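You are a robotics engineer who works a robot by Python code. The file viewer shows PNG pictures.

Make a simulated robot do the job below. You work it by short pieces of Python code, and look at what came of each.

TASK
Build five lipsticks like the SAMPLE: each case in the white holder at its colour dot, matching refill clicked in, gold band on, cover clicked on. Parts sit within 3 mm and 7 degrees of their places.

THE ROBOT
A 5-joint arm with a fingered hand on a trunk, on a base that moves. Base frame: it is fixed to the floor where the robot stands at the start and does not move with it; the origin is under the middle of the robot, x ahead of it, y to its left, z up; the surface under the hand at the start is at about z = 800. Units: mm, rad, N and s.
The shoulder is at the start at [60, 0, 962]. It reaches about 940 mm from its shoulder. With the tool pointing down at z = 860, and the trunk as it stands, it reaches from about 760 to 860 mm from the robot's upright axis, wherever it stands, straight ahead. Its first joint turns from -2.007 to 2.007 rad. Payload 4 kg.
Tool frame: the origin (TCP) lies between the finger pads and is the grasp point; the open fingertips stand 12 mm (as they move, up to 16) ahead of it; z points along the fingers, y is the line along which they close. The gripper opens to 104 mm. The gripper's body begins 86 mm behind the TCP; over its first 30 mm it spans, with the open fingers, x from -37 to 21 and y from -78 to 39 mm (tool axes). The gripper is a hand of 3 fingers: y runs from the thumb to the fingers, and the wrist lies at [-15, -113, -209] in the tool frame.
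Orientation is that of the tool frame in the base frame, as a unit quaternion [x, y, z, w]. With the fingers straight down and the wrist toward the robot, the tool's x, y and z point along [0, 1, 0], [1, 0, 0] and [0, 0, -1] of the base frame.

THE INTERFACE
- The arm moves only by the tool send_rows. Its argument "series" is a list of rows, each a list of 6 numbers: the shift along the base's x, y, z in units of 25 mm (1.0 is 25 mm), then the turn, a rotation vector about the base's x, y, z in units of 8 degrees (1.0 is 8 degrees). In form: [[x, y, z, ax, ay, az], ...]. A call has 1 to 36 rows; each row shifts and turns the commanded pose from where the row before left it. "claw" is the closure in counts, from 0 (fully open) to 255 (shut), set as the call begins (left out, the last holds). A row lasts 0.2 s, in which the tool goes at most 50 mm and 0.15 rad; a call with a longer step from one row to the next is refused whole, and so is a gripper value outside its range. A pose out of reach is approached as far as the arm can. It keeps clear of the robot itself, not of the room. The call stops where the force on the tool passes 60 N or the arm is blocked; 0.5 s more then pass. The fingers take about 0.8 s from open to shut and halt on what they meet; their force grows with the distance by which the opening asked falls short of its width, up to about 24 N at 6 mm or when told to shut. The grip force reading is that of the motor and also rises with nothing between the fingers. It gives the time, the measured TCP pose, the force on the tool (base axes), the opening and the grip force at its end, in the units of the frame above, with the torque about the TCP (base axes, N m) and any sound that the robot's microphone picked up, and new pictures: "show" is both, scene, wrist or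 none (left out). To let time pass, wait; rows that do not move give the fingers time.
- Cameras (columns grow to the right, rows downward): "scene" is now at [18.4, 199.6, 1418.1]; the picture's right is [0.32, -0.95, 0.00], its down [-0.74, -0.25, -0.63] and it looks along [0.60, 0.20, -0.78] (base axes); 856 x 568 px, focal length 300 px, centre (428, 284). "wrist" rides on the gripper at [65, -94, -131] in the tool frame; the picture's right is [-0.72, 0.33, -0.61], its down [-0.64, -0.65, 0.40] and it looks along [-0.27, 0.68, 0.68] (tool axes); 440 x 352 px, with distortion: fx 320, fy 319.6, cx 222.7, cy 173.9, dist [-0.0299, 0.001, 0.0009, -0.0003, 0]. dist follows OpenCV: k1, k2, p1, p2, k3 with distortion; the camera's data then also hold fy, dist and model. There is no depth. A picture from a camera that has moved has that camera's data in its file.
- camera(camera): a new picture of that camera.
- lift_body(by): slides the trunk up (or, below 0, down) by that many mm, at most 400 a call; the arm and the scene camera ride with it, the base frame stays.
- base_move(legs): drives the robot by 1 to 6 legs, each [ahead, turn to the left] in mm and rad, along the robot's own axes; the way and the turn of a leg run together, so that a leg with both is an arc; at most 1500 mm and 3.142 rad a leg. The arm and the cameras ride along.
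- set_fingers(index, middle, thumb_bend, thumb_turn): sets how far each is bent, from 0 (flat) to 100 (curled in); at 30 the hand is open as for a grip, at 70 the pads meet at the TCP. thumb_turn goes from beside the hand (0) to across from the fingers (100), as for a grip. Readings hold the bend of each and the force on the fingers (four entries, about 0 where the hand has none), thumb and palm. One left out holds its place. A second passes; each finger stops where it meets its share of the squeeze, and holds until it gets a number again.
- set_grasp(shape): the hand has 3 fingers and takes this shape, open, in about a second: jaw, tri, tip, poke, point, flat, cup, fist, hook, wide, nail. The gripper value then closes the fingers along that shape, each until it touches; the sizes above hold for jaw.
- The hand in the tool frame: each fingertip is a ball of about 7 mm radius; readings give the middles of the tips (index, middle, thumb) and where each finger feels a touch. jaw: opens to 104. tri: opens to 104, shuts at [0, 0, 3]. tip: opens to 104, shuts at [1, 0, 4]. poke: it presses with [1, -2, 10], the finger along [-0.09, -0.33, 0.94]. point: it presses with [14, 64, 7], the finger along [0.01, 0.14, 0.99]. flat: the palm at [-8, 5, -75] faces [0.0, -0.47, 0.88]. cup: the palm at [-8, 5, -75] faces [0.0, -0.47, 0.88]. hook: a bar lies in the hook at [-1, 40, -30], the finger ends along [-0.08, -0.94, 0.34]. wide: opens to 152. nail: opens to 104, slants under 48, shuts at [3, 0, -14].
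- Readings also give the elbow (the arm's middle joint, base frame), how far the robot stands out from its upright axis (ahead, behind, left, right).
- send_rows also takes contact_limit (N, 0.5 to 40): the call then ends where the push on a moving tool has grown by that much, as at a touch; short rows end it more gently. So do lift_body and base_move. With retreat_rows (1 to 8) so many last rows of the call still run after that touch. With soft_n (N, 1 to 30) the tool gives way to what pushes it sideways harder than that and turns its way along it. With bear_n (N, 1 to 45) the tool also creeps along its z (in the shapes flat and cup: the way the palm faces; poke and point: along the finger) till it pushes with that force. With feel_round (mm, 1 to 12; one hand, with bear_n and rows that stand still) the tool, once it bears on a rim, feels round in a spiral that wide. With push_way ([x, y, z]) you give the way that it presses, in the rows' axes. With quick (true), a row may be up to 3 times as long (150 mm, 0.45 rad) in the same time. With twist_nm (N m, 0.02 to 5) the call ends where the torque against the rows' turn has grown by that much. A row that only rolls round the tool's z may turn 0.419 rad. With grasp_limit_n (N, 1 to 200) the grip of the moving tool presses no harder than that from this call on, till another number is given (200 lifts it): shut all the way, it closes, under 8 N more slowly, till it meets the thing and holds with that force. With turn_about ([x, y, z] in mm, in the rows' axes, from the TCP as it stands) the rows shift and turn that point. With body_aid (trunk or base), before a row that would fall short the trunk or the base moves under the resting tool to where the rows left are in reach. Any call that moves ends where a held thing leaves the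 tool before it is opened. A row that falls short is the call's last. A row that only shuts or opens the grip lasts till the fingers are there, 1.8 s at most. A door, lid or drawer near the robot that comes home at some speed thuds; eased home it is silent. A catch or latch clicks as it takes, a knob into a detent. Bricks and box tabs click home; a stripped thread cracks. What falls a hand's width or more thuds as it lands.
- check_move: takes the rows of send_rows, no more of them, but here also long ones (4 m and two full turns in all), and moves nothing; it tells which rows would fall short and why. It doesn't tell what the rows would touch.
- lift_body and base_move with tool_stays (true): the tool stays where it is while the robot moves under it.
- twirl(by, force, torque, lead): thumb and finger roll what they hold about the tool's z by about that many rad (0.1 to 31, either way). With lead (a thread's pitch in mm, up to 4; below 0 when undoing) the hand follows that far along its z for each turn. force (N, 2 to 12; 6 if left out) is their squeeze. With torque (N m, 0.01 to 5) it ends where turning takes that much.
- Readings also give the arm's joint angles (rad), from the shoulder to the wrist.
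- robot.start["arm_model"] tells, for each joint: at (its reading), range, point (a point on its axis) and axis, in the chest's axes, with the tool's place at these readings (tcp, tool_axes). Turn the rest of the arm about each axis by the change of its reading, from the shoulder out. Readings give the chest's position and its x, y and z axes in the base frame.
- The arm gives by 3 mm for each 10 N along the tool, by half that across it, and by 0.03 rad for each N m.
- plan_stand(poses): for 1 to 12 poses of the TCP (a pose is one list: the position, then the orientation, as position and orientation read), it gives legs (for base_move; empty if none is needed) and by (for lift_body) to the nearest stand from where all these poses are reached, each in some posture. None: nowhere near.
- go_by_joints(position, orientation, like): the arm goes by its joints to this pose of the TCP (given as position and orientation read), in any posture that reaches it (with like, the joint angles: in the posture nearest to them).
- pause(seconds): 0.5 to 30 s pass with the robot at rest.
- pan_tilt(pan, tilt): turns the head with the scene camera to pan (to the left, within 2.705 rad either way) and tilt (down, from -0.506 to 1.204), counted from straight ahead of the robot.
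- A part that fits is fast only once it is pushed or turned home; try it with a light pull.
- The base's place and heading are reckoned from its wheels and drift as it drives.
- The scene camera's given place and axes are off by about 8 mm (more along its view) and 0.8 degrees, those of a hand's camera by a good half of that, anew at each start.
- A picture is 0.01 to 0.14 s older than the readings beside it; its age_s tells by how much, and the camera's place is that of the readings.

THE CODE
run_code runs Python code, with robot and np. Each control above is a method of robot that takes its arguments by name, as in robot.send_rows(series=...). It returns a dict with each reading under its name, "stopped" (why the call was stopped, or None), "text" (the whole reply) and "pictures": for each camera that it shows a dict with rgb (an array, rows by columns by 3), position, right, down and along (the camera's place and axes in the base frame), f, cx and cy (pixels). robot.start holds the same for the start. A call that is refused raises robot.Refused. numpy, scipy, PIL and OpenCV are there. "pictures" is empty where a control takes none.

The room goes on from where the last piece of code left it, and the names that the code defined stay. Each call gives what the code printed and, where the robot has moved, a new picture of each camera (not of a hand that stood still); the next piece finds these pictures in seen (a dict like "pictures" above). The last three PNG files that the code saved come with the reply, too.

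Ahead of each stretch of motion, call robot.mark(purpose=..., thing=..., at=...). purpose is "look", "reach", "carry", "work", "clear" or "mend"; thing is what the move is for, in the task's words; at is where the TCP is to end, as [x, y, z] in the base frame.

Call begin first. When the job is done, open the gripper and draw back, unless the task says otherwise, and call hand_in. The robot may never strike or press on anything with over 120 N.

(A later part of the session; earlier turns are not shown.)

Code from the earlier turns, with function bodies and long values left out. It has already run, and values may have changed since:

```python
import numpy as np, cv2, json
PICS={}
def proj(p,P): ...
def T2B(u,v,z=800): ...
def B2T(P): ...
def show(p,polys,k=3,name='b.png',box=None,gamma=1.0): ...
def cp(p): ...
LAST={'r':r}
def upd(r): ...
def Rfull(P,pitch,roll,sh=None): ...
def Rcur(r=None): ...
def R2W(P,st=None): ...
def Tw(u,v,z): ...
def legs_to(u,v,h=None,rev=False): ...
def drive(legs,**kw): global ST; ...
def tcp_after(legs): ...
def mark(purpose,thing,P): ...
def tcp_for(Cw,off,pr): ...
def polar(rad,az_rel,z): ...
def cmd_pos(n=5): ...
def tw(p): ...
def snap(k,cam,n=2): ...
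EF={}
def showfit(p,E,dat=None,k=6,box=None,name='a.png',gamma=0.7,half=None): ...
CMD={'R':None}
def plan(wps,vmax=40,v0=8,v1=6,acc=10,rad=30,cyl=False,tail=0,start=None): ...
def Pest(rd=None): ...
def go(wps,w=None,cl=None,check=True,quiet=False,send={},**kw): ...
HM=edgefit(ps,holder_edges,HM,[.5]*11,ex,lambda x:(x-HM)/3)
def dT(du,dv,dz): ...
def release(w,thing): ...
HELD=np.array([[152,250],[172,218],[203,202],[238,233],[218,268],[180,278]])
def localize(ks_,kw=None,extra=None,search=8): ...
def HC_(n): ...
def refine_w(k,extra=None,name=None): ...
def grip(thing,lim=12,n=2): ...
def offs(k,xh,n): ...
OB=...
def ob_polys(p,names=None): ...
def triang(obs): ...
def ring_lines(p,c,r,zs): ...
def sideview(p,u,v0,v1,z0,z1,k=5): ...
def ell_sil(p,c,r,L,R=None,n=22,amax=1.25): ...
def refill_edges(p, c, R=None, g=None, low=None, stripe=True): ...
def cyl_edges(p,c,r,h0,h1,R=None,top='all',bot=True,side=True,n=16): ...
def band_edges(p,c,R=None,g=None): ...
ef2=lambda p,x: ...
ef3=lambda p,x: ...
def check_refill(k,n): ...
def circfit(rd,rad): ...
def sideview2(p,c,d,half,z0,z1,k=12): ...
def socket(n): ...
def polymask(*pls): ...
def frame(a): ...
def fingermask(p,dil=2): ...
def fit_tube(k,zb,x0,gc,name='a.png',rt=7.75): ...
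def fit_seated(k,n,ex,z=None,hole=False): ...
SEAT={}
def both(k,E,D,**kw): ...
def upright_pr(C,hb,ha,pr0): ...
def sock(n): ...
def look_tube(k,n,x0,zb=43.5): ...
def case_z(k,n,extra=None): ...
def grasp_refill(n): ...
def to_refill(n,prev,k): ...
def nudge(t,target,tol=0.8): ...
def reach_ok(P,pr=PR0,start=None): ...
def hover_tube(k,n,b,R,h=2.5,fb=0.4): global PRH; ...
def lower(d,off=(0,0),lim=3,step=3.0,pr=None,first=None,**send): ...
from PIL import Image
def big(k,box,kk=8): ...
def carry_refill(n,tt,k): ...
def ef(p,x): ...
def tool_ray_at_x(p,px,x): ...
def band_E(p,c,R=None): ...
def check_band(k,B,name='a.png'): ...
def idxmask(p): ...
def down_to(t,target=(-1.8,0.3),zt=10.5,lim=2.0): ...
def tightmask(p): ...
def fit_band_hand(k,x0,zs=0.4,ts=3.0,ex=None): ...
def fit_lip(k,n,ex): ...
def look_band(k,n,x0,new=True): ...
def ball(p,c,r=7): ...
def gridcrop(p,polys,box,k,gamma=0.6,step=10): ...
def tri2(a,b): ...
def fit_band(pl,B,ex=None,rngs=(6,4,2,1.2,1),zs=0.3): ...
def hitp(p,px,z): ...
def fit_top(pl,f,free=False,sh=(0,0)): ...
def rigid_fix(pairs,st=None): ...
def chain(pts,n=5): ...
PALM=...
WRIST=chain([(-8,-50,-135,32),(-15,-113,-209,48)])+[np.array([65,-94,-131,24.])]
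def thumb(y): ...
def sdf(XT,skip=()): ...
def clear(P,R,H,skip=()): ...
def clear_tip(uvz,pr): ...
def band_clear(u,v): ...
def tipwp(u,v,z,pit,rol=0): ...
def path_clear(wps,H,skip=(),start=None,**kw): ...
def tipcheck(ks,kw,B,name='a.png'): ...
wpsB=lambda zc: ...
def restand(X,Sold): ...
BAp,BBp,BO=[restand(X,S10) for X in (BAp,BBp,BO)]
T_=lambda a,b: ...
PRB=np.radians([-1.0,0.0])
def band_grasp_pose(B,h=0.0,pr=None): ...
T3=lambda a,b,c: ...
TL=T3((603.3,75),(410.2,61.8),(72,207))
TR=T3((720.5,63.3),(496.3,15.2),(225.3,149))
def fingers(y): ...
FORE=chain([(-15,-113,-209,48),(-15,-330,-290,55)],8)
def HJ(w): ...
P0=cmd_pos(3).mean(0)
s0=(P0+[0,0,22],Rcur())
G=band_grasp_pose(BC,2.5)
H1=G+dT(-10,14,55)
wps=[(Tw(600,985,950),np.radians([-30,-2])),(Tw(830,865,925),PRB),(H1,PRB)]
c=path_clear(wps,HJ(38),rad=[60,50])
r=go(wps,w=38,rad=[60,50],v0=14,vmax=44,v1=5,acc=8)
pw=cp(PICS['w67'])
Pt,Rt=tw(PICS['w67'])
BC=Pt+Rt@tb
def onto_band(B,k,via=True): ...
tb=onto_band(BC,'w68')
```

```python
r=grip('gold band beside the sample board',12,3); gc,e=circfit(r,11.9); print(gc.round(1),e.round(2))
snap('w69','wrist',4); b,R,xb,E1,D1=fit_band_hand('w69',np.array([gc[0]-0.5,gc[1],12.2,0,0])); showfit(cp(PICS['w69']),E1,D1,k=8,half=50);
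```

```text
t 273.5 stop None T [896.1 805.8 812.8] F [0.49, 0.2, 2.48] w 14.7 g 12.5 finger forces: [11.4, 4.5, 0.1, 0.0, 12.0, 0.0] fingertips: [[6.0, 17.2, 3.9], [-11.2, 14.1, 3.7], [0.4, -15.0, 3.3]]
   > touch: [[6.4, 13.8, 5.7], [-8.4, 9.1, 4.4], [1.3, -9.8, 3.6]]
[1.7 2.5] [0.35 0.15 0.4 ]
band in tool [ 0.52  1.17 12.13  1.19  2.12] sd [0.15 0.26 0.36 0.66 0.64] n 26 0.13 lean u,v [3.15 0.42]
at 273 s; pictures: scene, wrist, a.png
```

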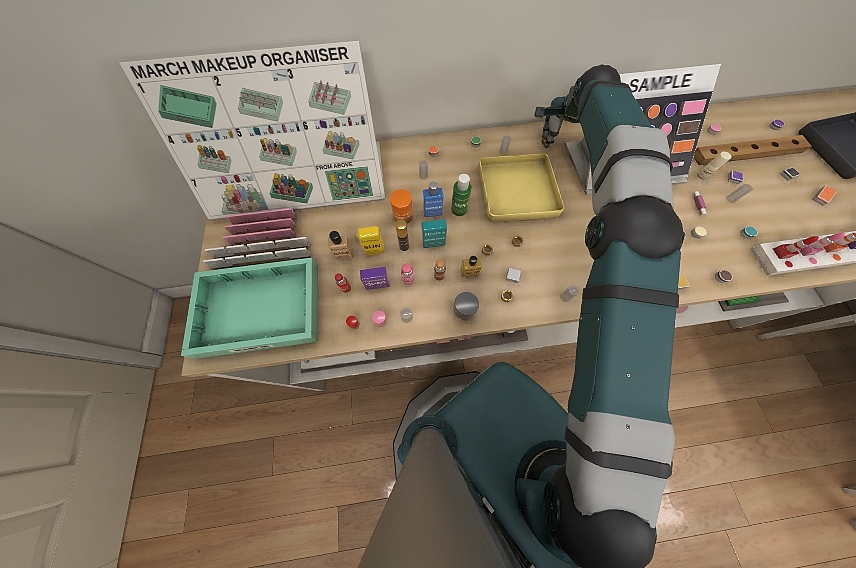

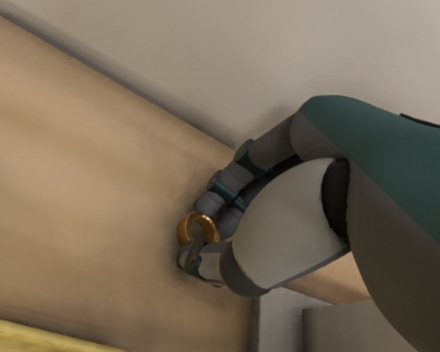

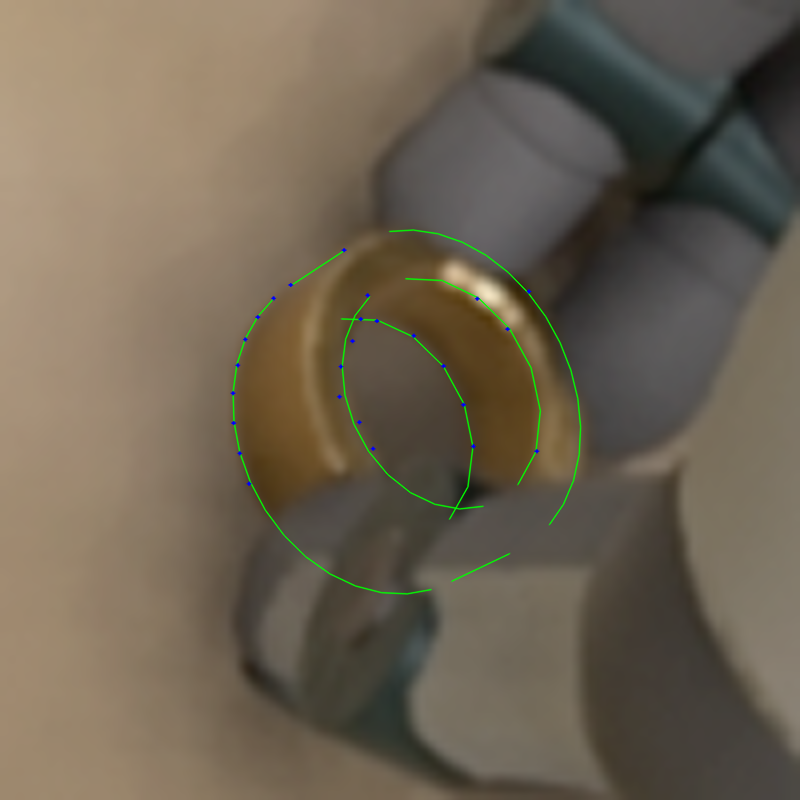

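```python
xbC=xb.copy(); PRB=np.radians([0.3,0.0])
for n in ['red','pink','orange','purple','brown']:
    s=SEAT[n]; OB['L_'+n]=[(s[0],s[1],17,39.5),(s[0],s[1],8,67.5),(s[0],s[1],6.2,80),(s[0],s[1],4,87.5)]
OB['holder']=[(447,520,140,443,22.5)]; OB['cover654']=[(653.8,410.7,11,42.5)]
OB.pop('openband'); 
P0=cmd_pos(3).mean(0); Gt=polar(655,-1.5,935)
legs=legs_to(113,795,-57); print(legs, B2T(R2W(Gt)))
wps=[(P0+dT(-4,8,55),PRB),(Tw(810,850,925),PRB),(Tw(590,800,940),PRB),(Gt,PRB)]
c=path_clear(wps,HJ(22),rad=[25,50,120]); print(c); assert c[0]>14
mark('carry','gold band',Gt)
r=go(wps,rad=[25,50,120],v0=4,vmax=44,v1=8,acc=6); print(r['finger forces'])
assert r['finger forces'][4]>5
mark('carry','gold band',tcp_after(legs))
r=drive(legs); CMD['R']=None; print(r['finger forces'],r['touch'])
snap('s35','scene',4); snap('w70','wrist',4)
localize('s35','w70',HELD,8)
```

```text
[[0.0, -0.5238163941207452], [280.1736795960978, 0.0], [0.0, 0.5714160998300433]] [457.24899811 449.22310751 935.        ]
(np.float64(18.9), 'board', [-14.0, -4.0, -107.0], [896.0, 808.0, 816.0])
t 278.7 stop None T [457.9 449.3 934.8] F [-0.3, 0.1, -0.8] w 12.7 g 8.7
   > touch: [[5.9, 13.0, 4.5], [-6.3, 10.0, 4.9], [0.9, -9.6, 3.3]]
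   rows 24 err uvz [ 0.7  0.1 -0.2] pr [0.25 0.1 ] yaw -62.55
[8.0, 3.4, 0.0, 0.0, 8.5, 0.0]
t 283.7 stop None T [529.7 213.3 934.5] F [-0.4, -0.5, -0.6] w 12.6 g 8.0 robot x, y, heading: [-376.5, 692.1, -0.269] stands out: [767.0, 286.0, 326.0, 326.0]
   > touch: [[7.1, 12.6, 4.4], [-6.8, 10.4, 3.9], [0.8, -9.1, 3.3]]
base [121.  799.4 -53.7]
[7.4, 2.6, 0.0, 0.1, 7.5, 0.0] [[7.1, 12.6, 4.4], [-6.8, 10.4, 3.9], [0.8, -9.1, 3.3]]
scene [-0.05  0.51 -9.01  0.91 -0.28 -0.33] wrist [ 5.09  0.88 -6.88 -0.35  0.58  0.02] sd [0.32 0.29 0.38 0.05 0.05 0.04]
stand 11 [ 4.1  21.02 -2.19] [0.3  0.57 0.03]
{'s35': (15, 0.07), 'w70': (2, 0.26, [-0.0, -1.3, 0.7])}
z pans 814.02 z holder 823.01 z sockets 832.62
base [120.5 795.7 -53.9] shoulder [155.9 747.2 962.2]
at 284 s; pictures: scene, wrist
```

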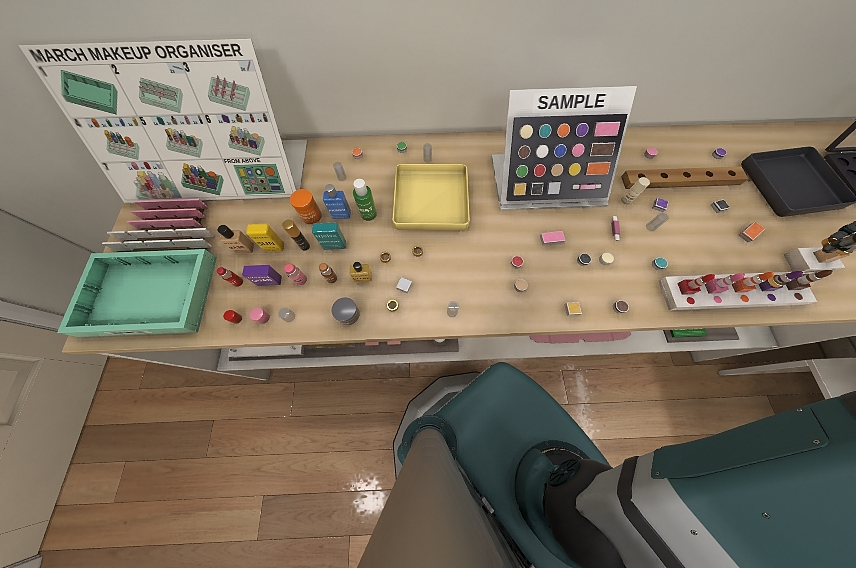

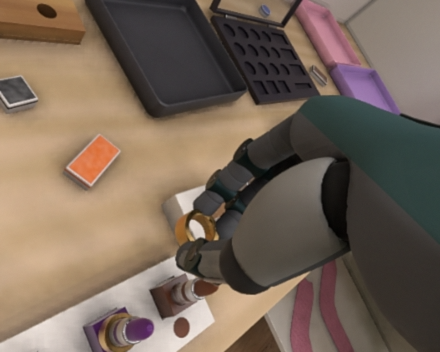

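```python
refine_w('w70',HELD,'b.png')
b,R,xb,E1,D1=fit_band_hand('w70',xbC,zs=0.7); showfit(cp(PICS['w70']),E1,D1,k=8,half=50);
print(PICS['w69']['rd']['fingertips'],PICS['w70']['rd']['fingertips'])
print([ (n,B2T(HC_(n)).round(1)) for n in SEAT]); print(HM)
```

```text
dp [ 0.39 -1.07 -0.47 -0.03 -0.02  0.09] n 44 med 0.21
band in tool [ 1.47  2.   12.04  0.16  0.37] sd [0.22 0.43 0.59 0.58 0.54] n 23 0.15 lean u,v [0.26 0.13]
[[6.0, 17.2, 3.9], [-11.2, 14.1, 3.7], [0.4, -15.0, 3.3]] [[6.0, 17.2, 3.9], [-10.1, 11.7, 4.2], [1.1, -14.1, 2.9]]
[('red', array([490.6, 403.5, 821.5])), ('pink', array([491. , 347.4, 821.5])), ('purple', array([491.8, 235.2, 821.5])), ('orange', array([491.4, 291.3, 821.5])), ('brown', array([492.1, 179.1, 821.5]))]
[491.37721269 291.26979036 821.48513993   0.39461067  56.10228859
  26.59901694  26.81214061   7.82096058 145.17451188  39.92555161
  28.01150034]
at 284 s; pictures: b.png, a.png
```

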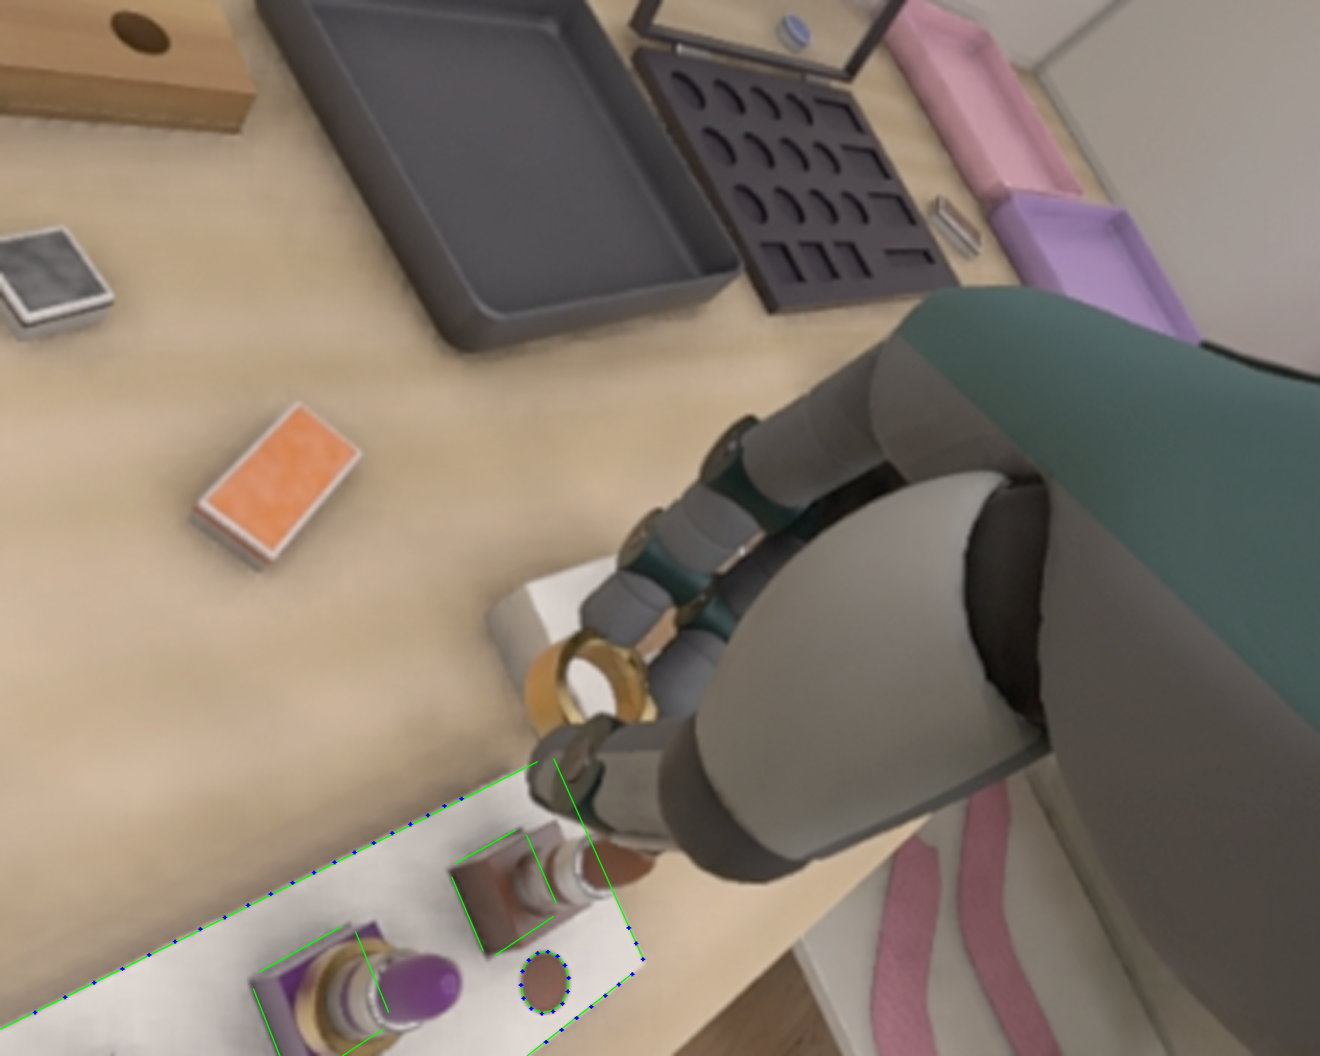

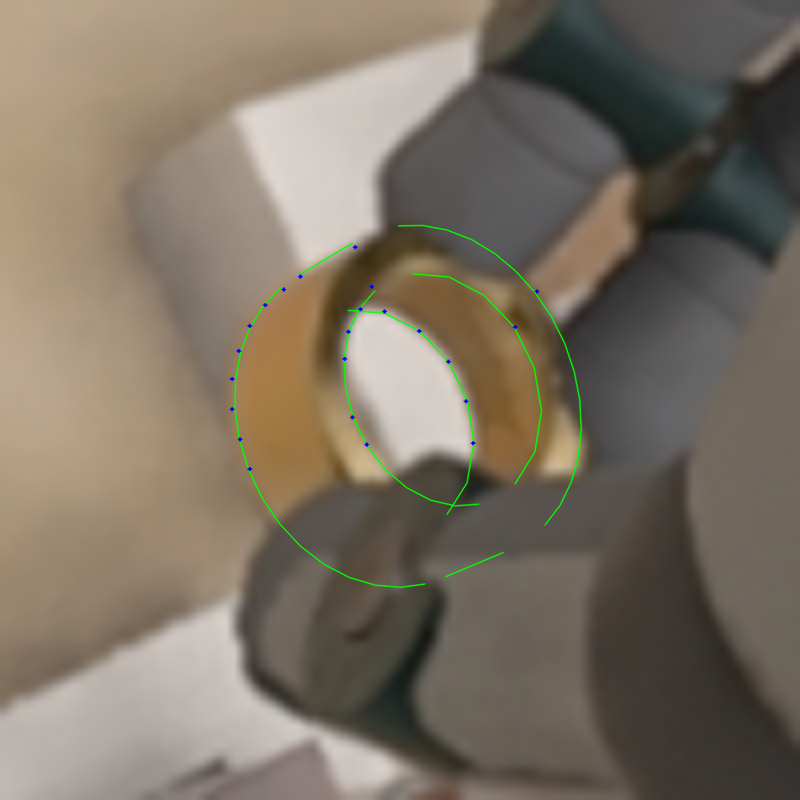

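```python
def hover_band(n,xb,k,wps=[],h=48,rad=14,vmax=30,v0=5,skip=()):
    G=tcp_for(sock(n)+[0,0,h],xb[:3],PRB)
    mark('carry','gold band',G-[0,0,h])
    w=list(wps)+[(G+[0,0,16],PRB),(G,PRB)]
    c=path_clear(w,HJ(22),rad=rad,skip=('L_'+n,*skip)); print(c); assert c[0]>8
    r=go(w,rad=rad,v0=v0,acc=5,vmax=vmax,v1=2); print(r['finger forces'])
    return look_band(k,n,xb)
G=tcp_for(sock('brown'),xb[:3],PRB); print('at the bottom',clear(G,Rfull(G,*PRB)[0],HJ(36),skip=('L_brown','holder')))
b,R,xb,off=hover_band('brown',xb,'w71')
```

```text
at the bottom (np.float64(12.9), 'L_purple', [0.0, -25.0, 4.0])
(np.float64(29.3), 'L_purple', [0.0, -21.0, -4.0], [490.0, 180.0, 899.0])
t 285.4 stop None T [490.1 180.4 900.6] F [-0.4, -0.2, -0.1] w 11.8 g 8.5
   > touch: [[5.5, 13.0, 4.1], [-6.8, 9.2, 4.1], [1.3, -8.7, 2.7]]
   rows 7 err uvz [0.5 0.2 1.5] pr [0.22 0.06] yaw -60.83
[7.8, 1.9, 0.1, 0.0, 7.7, 0.0]
dp [ 0.75 -1.66 -1.25 -0.03 -0.02 -0.05] n 62 med 0.13
band in tool [ 1.34  1.45 11.78 -2.69  0.77] sd [0.15 0.27 0.36 0.5  0.53] n 26 0.14 lean u,v [-2.18 -1.79]
brown case off pocket [-0.26 -0.32] yaw -0.6 z 839.14 n 32 0.21
tube top - case [ 0.   -0.08 28.3 ] n 37 0.15
band - axis, above case [-0.17 -0.36 48.5 ]
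at 285 s; pictures: scene, wrist, a.png
```

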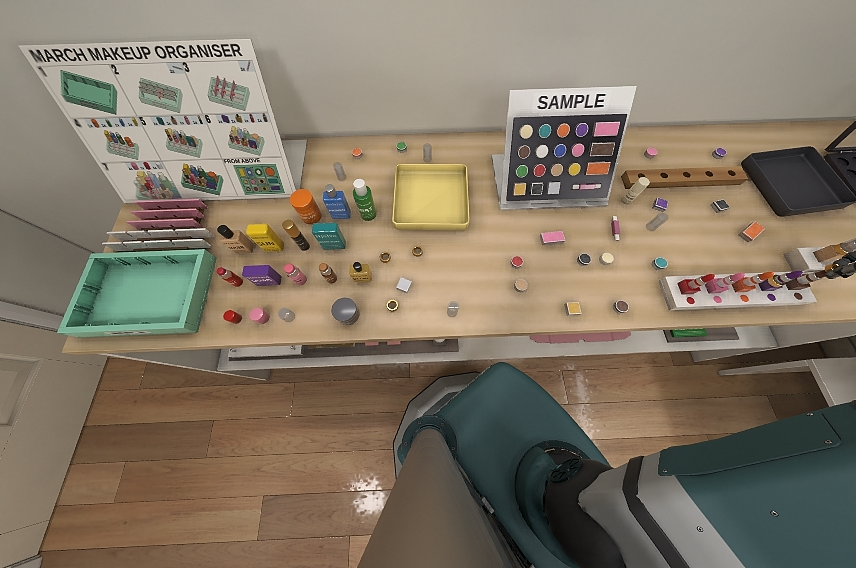

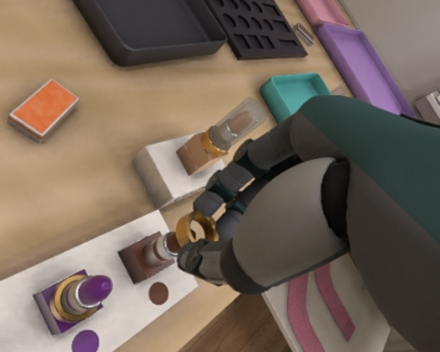

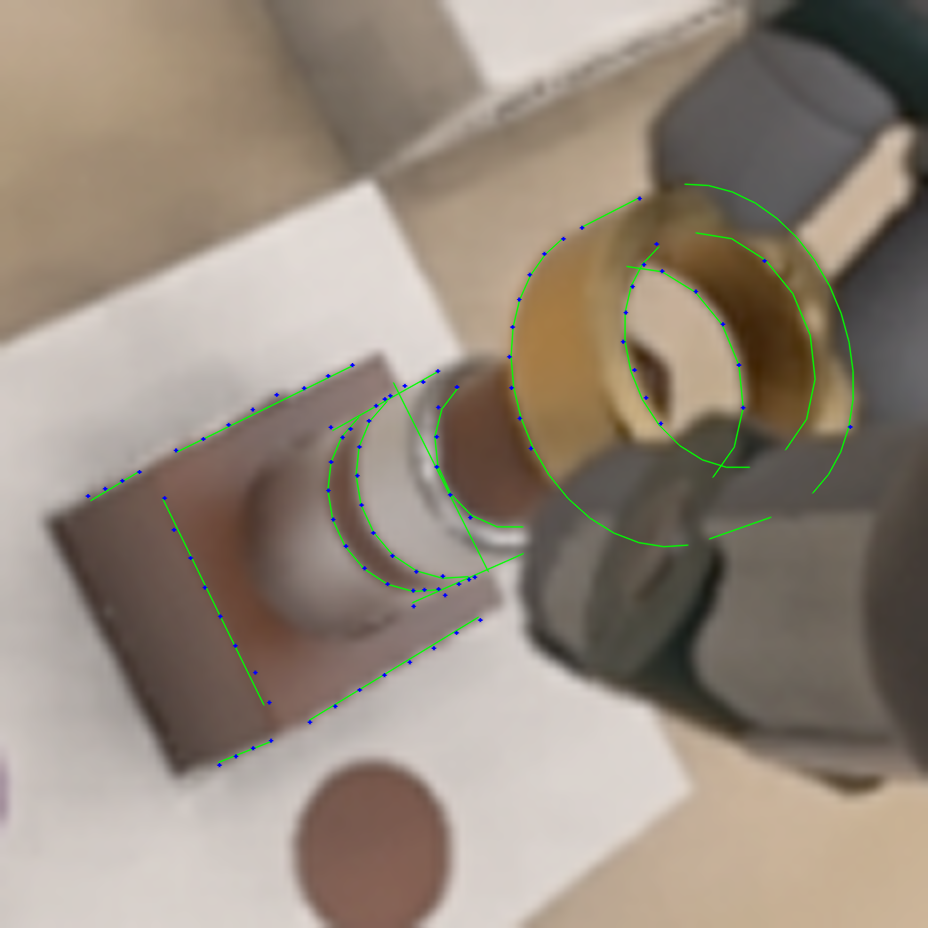

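```python
dz=lower(off[2]+1.5,off[:2],lim=3,step=4,first=3)
b,R,xb2,off=look_band('w72','brown',xb)
```

```text
t 289.2 stop stopped in row 16: the force on the tool changed by as much as was asked; the commanded pose now lies on the row's line, as far along as the tool got T [490.3 180.9 852.4] F [-0.3, -0.1, 0.8] w 12.2 g 9.8
   > touch: [[4.6, 13.2, 4.2], [-6.8, 9.9, 3.9], [1.6, -8.9, 3.5]]
   > stopped in row 16: the force on the tool changed by as much as was asked; the commanded pose now lies on the row's line, as far along as the tool got
   rows 16 err uvz [ 0.3 -0.2  3.4] pr [0.22 0.15] yaw -60.83
went down 46.6 fingers [9.5, 1.8, 0.1, 0.1, 9.8, 0.0]
dp [ 0.5  -1.6  -1.38 -0.   -0.01 -0.06] n 51 med 0.11
band in tool [ 1.73  1.52 11.84 -3.52  1.62] sd [0.17 0.29 0.38 0.73 0.67] n 21 0.16 lean u,v [-2.48 -2.93]
brown case off pocket [-0.56  0.62] yaw -0.8 z 838.84 n 10 0.19
tube top - case [ 0.  0. 28.] n 0 9.0
band - axis, above case [ 0.17 -0.54  0.28]
at 289 s; pictures: scene, wrist, a.png
```

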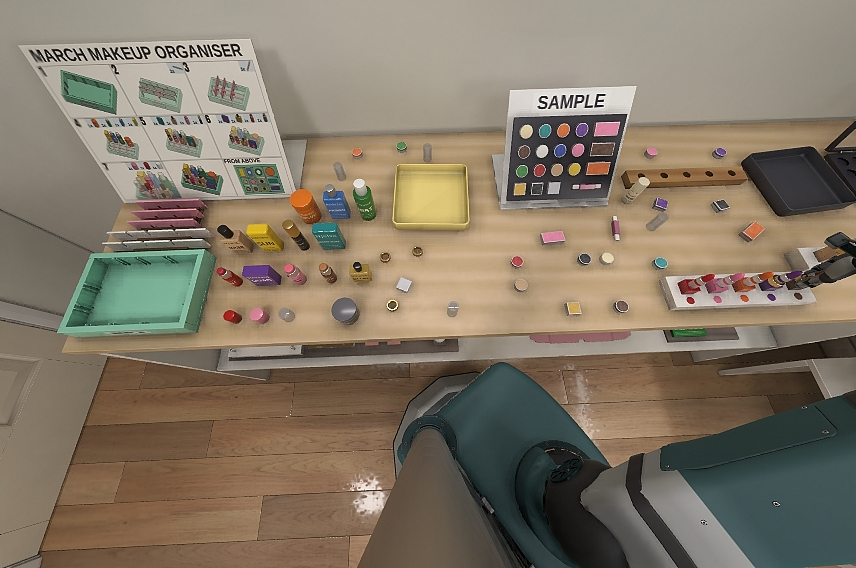

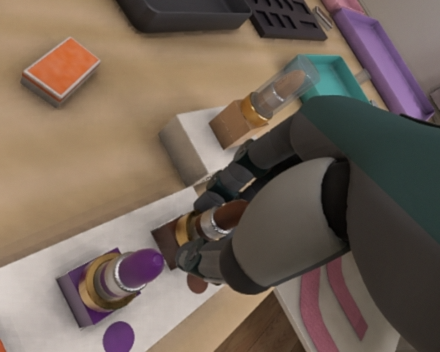

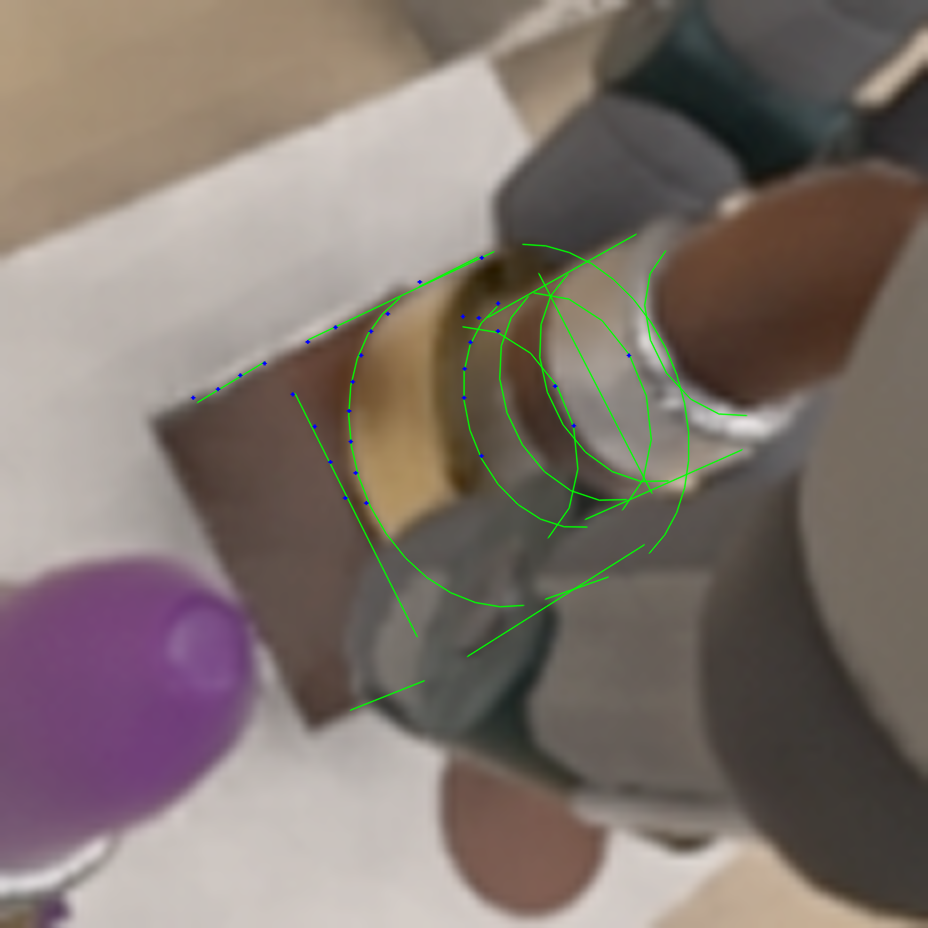

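```python
ps=cp(PICS['s35'])
BL={}
for nm,X in (('O',BO),('A',BAp),('B',BBp)):
    x=fit_band([ps],X,rngs=(1.5,1.2,1)); print(nm,B2T(X).round(1),x.round(1),EF['n'],round(EF['rms'],2)); BL[nm]=0.5*T2B(x[0],x[1],800.)+0.5*X
    OB['band'+nm]=[(*B2T(BL[nm])[:2],12.1,9)]
def to_band(nm,prev,k,name,h=16):
    B=BL[nm]; G=band_grasp_pose(B,h)
    release(34,prev)
    mark('reach',name,band_grasp_pose(B))
    P0=cmd_pos(3).mean(0); up=np.r_[P0[:2],922]
    wps=[(up,None),(np.r_[G[:2],922],PRB),(G,PRB)]; rad=[22,70]
    Gb=band_grasp_pose(B); print('at the band',clear(Gb,Rfull(Gb,*PRB)[0],HJ(38),skip=('band'+nm,)))
    c=path_clear(wps,HJ(38),rad=rad,skip=('band'+nm,'holder')); print(c); assert c[0]>1.5
    r=go(wps,w=38,rad=rad,v0=8,vmax=46,v1=3,acc=8)
    snap(k,'wrist',4); return check_band(k,B)
tb=to_band('O','gold band','w73','gold band by the yellow tray')
```

```text
O [606.6 958.1 800. ] [606.9 958.2 800. ] 63 0.14
A [ 481.2 1013.5  800. ] [ 479.2 1013.2  800. ] 64 0.18
B [ 595.3 1030.8  800. ] [ 594.2 1030.9  800. ] 61 0.18
t 290.6 stop None T [490.3 180.8 852.3] F [-0.03, -0.27, 0.03] w 31.9 g 0.1 finger forces: [0.0, 0.0, 0.1, 0.0, 0.0, 0.0]
at the band (np.float64(0.2), 'tray', [-12.0, 45.0, -28.0])
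(np.float64(7.3), 'tray', [-12.0, 37.0, -12.0], [606.0, 960.0, 828.0])
t 296.2 stop None T [604.8 960.6 829.4] F [0.6, 0.9, -0.5] w 34.8 g 0.1
   rows 26 err uvz [-0.9  0.7  1.4] pr [0.44 0.18] yaw 23.49
band [ 1.72 -0.52  0.21] n 48 0.15 bottom in tool [-4.54  2.04 28.96]
at 296 s; pictures: scene, wrist, a.png
```

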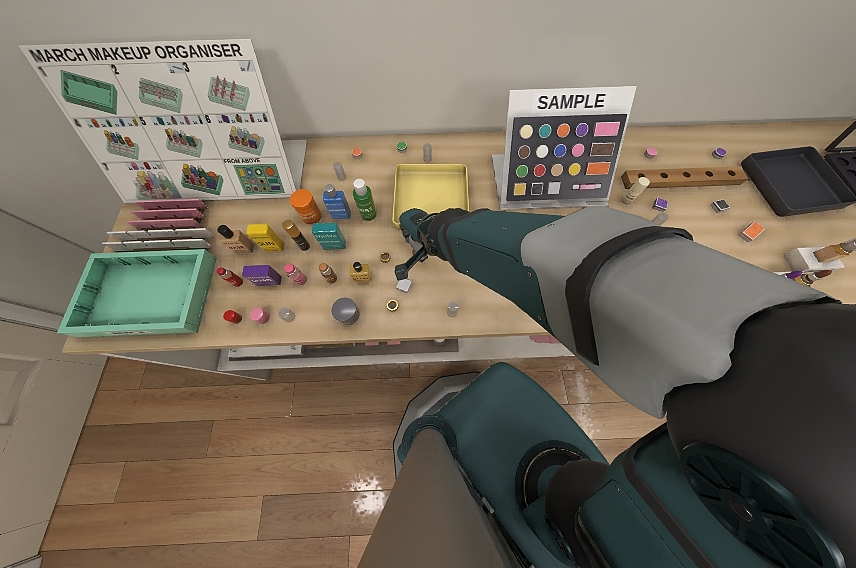

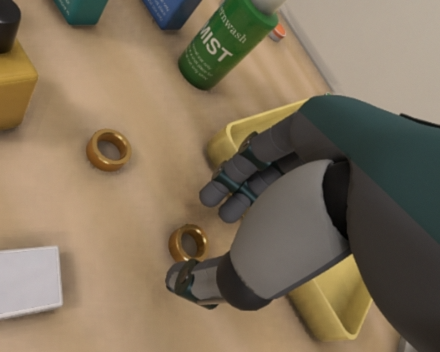

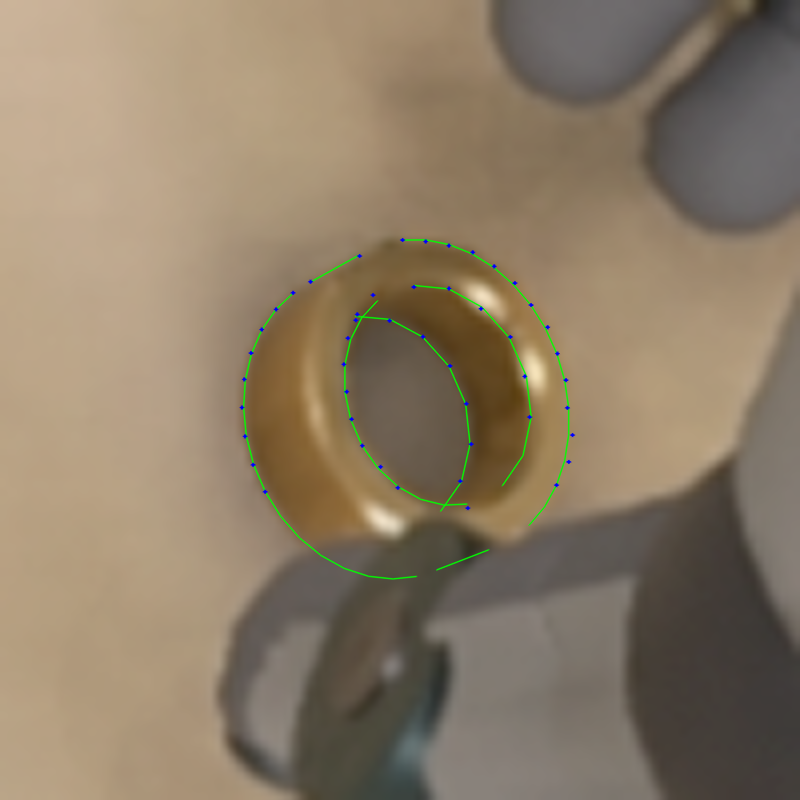

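```python
pw=cp(PICS['w73']); Pt,Rt=tw(PICS['w73'])
Image.fromarray(gridcrop(pw,[proj(pw,T2B(np.array([664.,664,668,668]),np.array([850.,1012,1012,850]),np.full(4,830.)))],(185,95,385,345),4,gamma=0.7,step=20)).save('a.png')
Image.fromarray(gridcrop(pw,[],(190,105,300,230),8,gamma=0.6,step=10)).save('b.png')
ps=cp(PICS['s35']); Image.fromarray(gridcrop(ps,[proj(ps,T2B(np.array([664.,664,834,834]),np.array([838.,1014,1014,838]),np.full(4,830.)))],(375,140,485,265),8,gamma=0.8,step=10)).save('c.png')
```

```text
at 296 s; pictures: a.png, b.png, c.png
```

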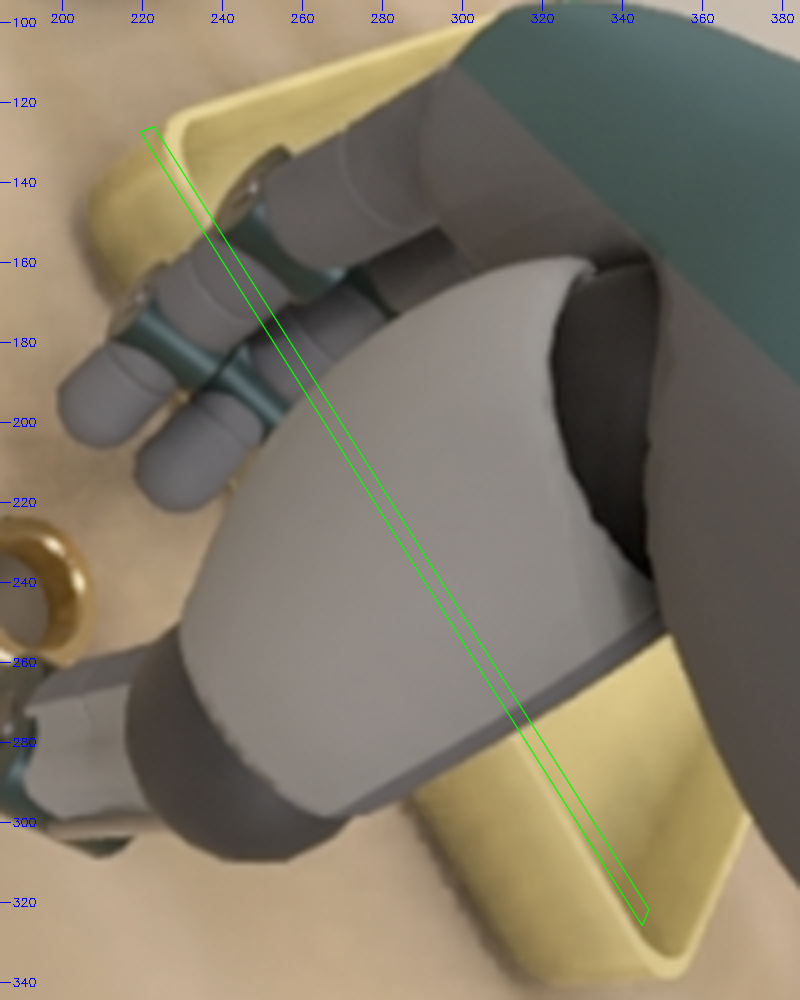

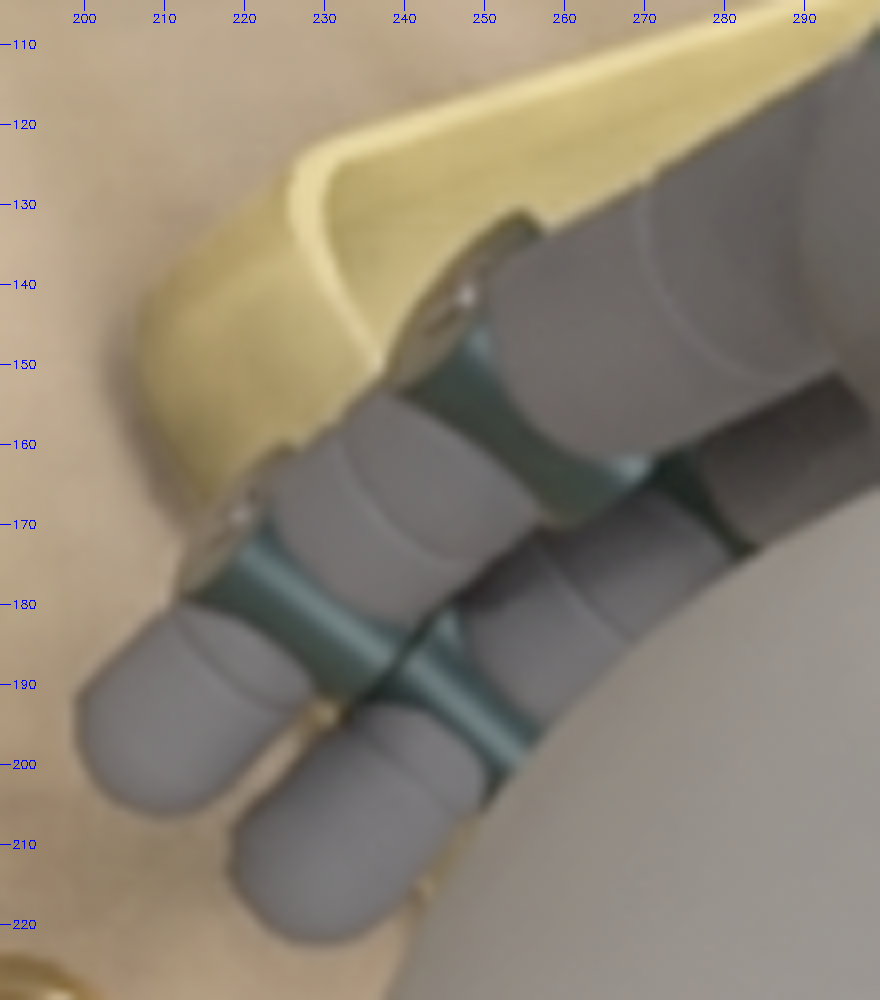

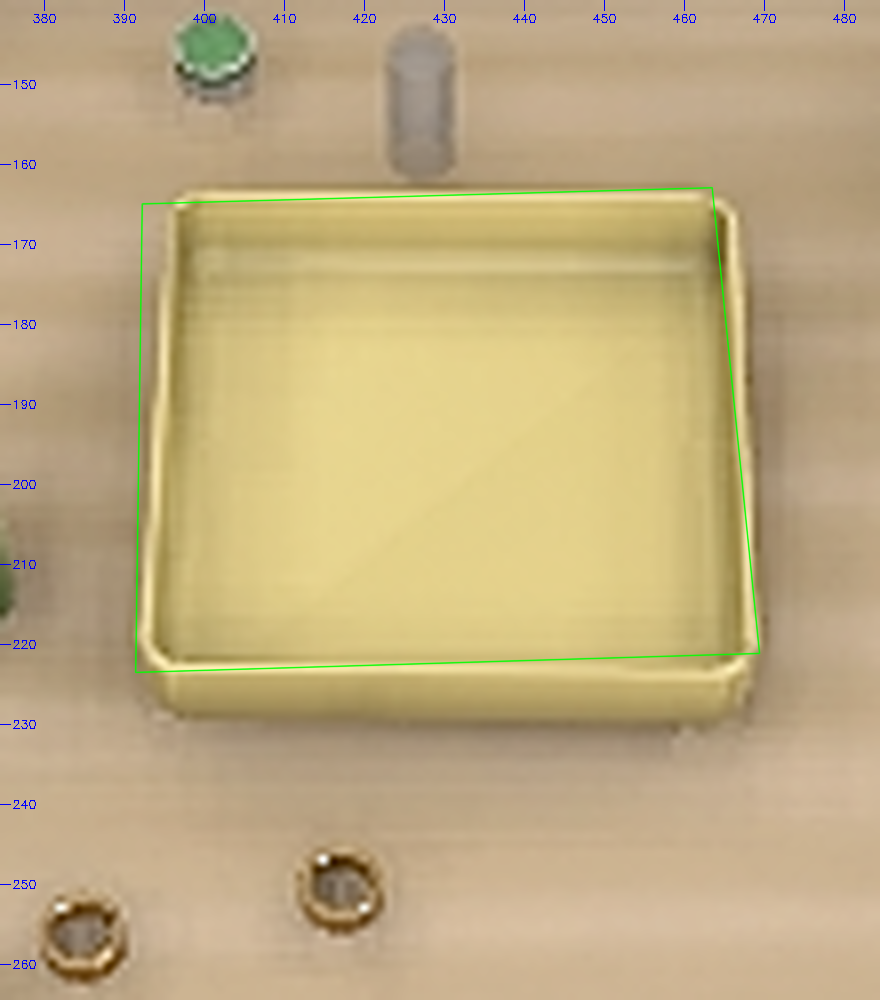

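```python
print(LAST['r']['fingertips'],LAST['r']['gripper_width'])
for px,xs in [((246,141.5),(19,18,17,16)),((218,169.5),(16,15,14,13))]: print(px,[tool_ray_at_x(pw,px,x).round(1).tolist() for x in xs])
for px in [(230,139),(236,150),(313,279),(335,315)]: print(B2T(hitp(pw,px,830)).round(1))
Pt,Rt=tw(PICS['w73']); BOw=Pt+Rt@tb; BOw[2]=800; print(B2T(BOw))
```

```text
[[5.7, 26.2, 4.1], [-11.0, 25.7, 4.5], [0.9, -27.4, 3.7]] 34.8
(246, 141.5) [[19.0, 30.5, -41.0], [18.0, 33.4, -38.8], [17.0, 36.3, -36.6], [16.0, 39.2, -34.4]]
(218, 169.5) [[16.0, 27.4, -15.5], [15.0, 30.0, -12.8], [14.0, 32.7, -10.2], [13.0, 35.4, -7.6]]
[ 666.9 1001.6  830. ]
[665.9 992.9 830. ]
[661.6 890.  830. ]
[661.  861.3 830. ]
[608.459628   957.65166387 800.        ]
at 296 s; pictures: none, as the robot has not moved
```

```python
def fingers(y):
    s=(y-26)/33
    return sum([chain([(x,y,4,7.2),(x+dx*.5,y+7-5*s,-10,8.5),(x+dx,38+10*s,-35.5-4*s,9.7),(x+dx*2,28,-66,12)]) for x,dx in ((6,1.8),(-11,-0.5))],[])
OB['tray']=[(662,838,830,1018,31)]
def onto_band(B,k):
    G=band_grasp_pose(B,0.1)-0.7*(Pest()-CMD['P']); P0=cmd_pos(3).mean(0); dz=P0[2]-G[2]
    print(clear(G,Rfull(G,*PRB)[0],HJ(37),skip=[m for m in OB if m.startswith('band')]))
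    r=go([(G+[0,0,dz*0.55],PRB),(G,PRB)],rad=4,v0=3,vmax=4.5,v1=1.5,acc=1,send=dict(contact_limit=2.2))
    snap(k,'wrist',4); return check_band(k,B)
def take_band(t,name,k):
    r=grip(name,12,3); gc,e=circfit(r,11.9); print(gc.round(1),e.round(2)); assert len(r['touch'])==3 and min(r['finger forces'][:2])>1
    snap(k,'wrist',4); b,R,xb,E1,D1=fit_band_hand(k,np.array([gc[0]-0.7,gc[1]-0.5,t[2],0,0])); showfit(cp(PICS[k]),E1,D1,k=8,half=50,name='b.png'); return xb
tb=onto_band(BOw,'w74')
if abs(tb[0]+2)<1.8 and abs(tb[1])<3 and tb[2]<13.0: xb=take_band(tb,'gold band by the yellow tray','w75')
```

```text
(np.float64(8.5), 'tray', [-11.0, 36.0, -25.0])
t 298.1 stop stopped in row 6: the force on the tool changed by as much as was asked; the commanded pose now lies on the row's line, as far along as the tool got T [608.  958.1 813.3] F [0.1, -0.1, 0.2] w 37.9 g 0.1
   > stopped in row 6: the force on the tool changed by as much as was asked; the commanded pose now lies on the row's line, as far along as the tool got
   rows 6 err uvz [ 0.2 -0.7  2.2] pr [ 0.39 -0.17] yaw 23.38
band [ 0.   -0.4   0.79] n 53 0.19 bottom in tool [-0.89 -0.16 12.56]
t 299.4 stop None T [607.7 958.  813.3] F [-0.02, 0.09, 0.96] w 13.5 g 8.5 finger forces: [4.9, 1.2, 0.0, 0.0, 6.5, 0.0] fingertips: [[5.9, 12.0, 4.5], [-10.7, 14.4, 3.2], [0.6, -20.0, 3.2]]
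   > touch: [[4.1, 7.0, 4.6], [-8.0, 9.4, 3.6], [-1.0, -14.7, 4.2]]
[-3.5 -2.3] [0.14 0.65 0.73]
band in tool [-3.19 -2.85 12.44 -0.34 -0.23] sd [0.16 0.26 0.36 0.66 0.77] n 27 0.16 lean u,v [-0.47 -0.41]
at 299 s; pictures: scene, wrist, a.png, b.png
```

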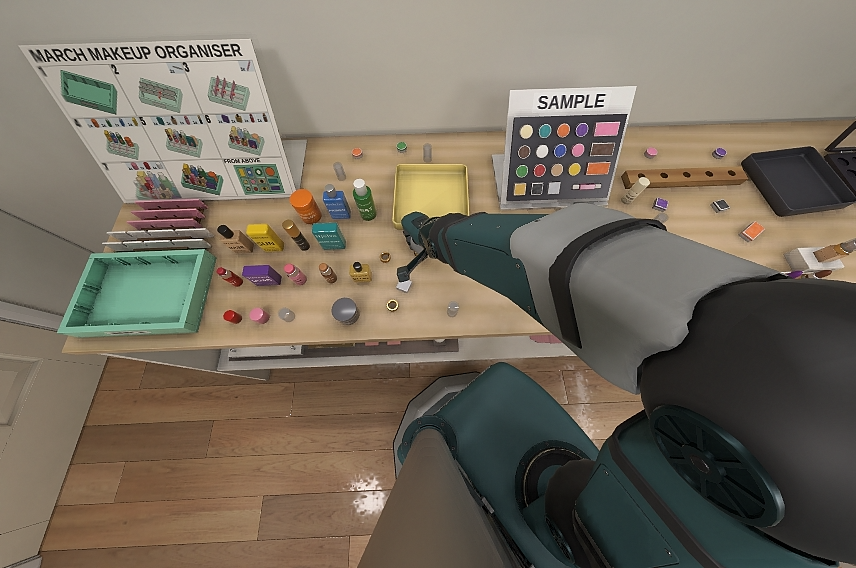

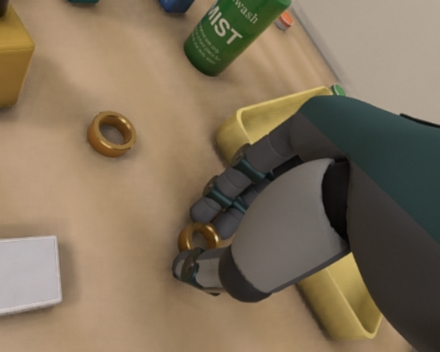

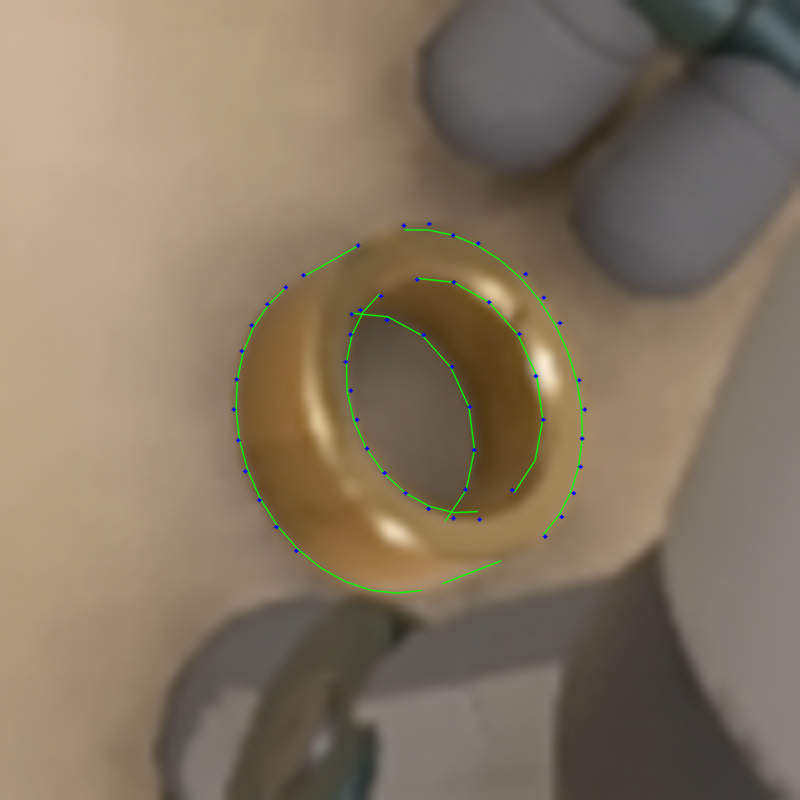

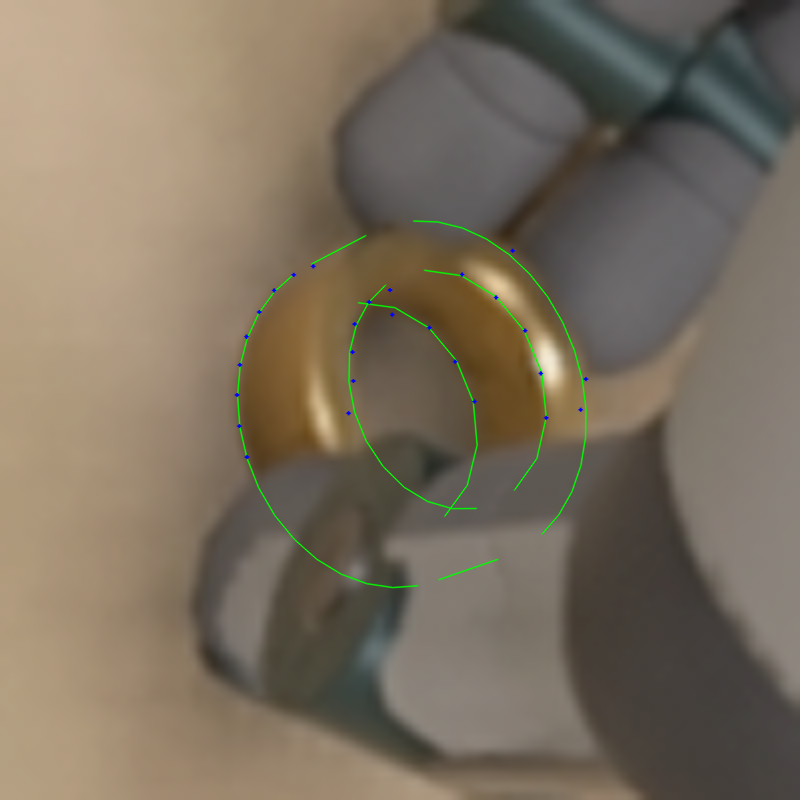

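```python
x=fit_band([cp(PICS['w73'])],BL['B'],rngs=(4,2,1.2,1)); print('B',x.round(1)); BL['B']=T2B(x[0],x[1],800.)
OB.pop('bandO')
def carry_band(n,xb,k):
    G=tcp_for(sock(n),xb[:3],PRB); print('at the bottom',clear(G,Rfull(G,*PRB)[0],HJ(34),skip=('L_'+n,'holder')))
    P0=cmd_pos(3).mean(0); Gh=tcp_for(sock(n)+[0,0,48],xb[:3],PRB)
    mark('carry','gold band',G)
    w=[(np.r_[P0[:2],920],PRB),(np.r_[Gh[:2],920],PRB),(Gh,PRB)]; rad=[70,16]
    c=path_clear(w,HJ(22),rad=rad,skip=('L_'+n,)); print(c); assert c[0]>7
    r=go(w,rad=rad,v0=5,acc=7,vmax=44,v1=2); print(r['finger forces'])
    return look_band(k,n,xb)
b,R,xb,off=carry_band('orange',xb,'w76')
```

```text
B [ 595.5 1030.9  800.6]
at the bottom (np.float64(8.2), 'L_purple', [-11.0, 24.0, 4.0])
(np.float64(13.6), 'tray', [-11.0, 32.0, -25.0], [608.0, 959.0, 816.0])
t 304.9 stop None T [496.7 290.8 900. ] F [0.5, -0.2, 0.1] w 10.7 g 11.7
   > touch: [[4.3, 7.9, 4.4], [-7.7, 9.6, 2.3], [-1.0, -12.6, 4.1]]
   rows 24 err uvz [-0.1  0.5  0.5] pr [ 0.18 -0.16] yaw -54.59
[11.7, 4.3, 0.1, 0.0, 12.8, 0.0]
dp [ 0.52 -1.48 -1.1  -0.03 -0.01 -0.01] n 59 med 0.1
band in tool [-4.66 -1.65 12.26  4.57  0.23] sd [0.16 0.27 0.38 0.6  0.64] n 22 0.07 lean u,v [3.88 2.71]
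orange case off pocket [-0.02 -0.53] yaw 0.5 z 839.02 n 32 0.16
tube top - case [ 0.05  0.05 28.39] n 36 0.2
band - axis, above case [ 0.   -2.7  47.48]
at 305 s; pictures: scene, wrist, a.png
```

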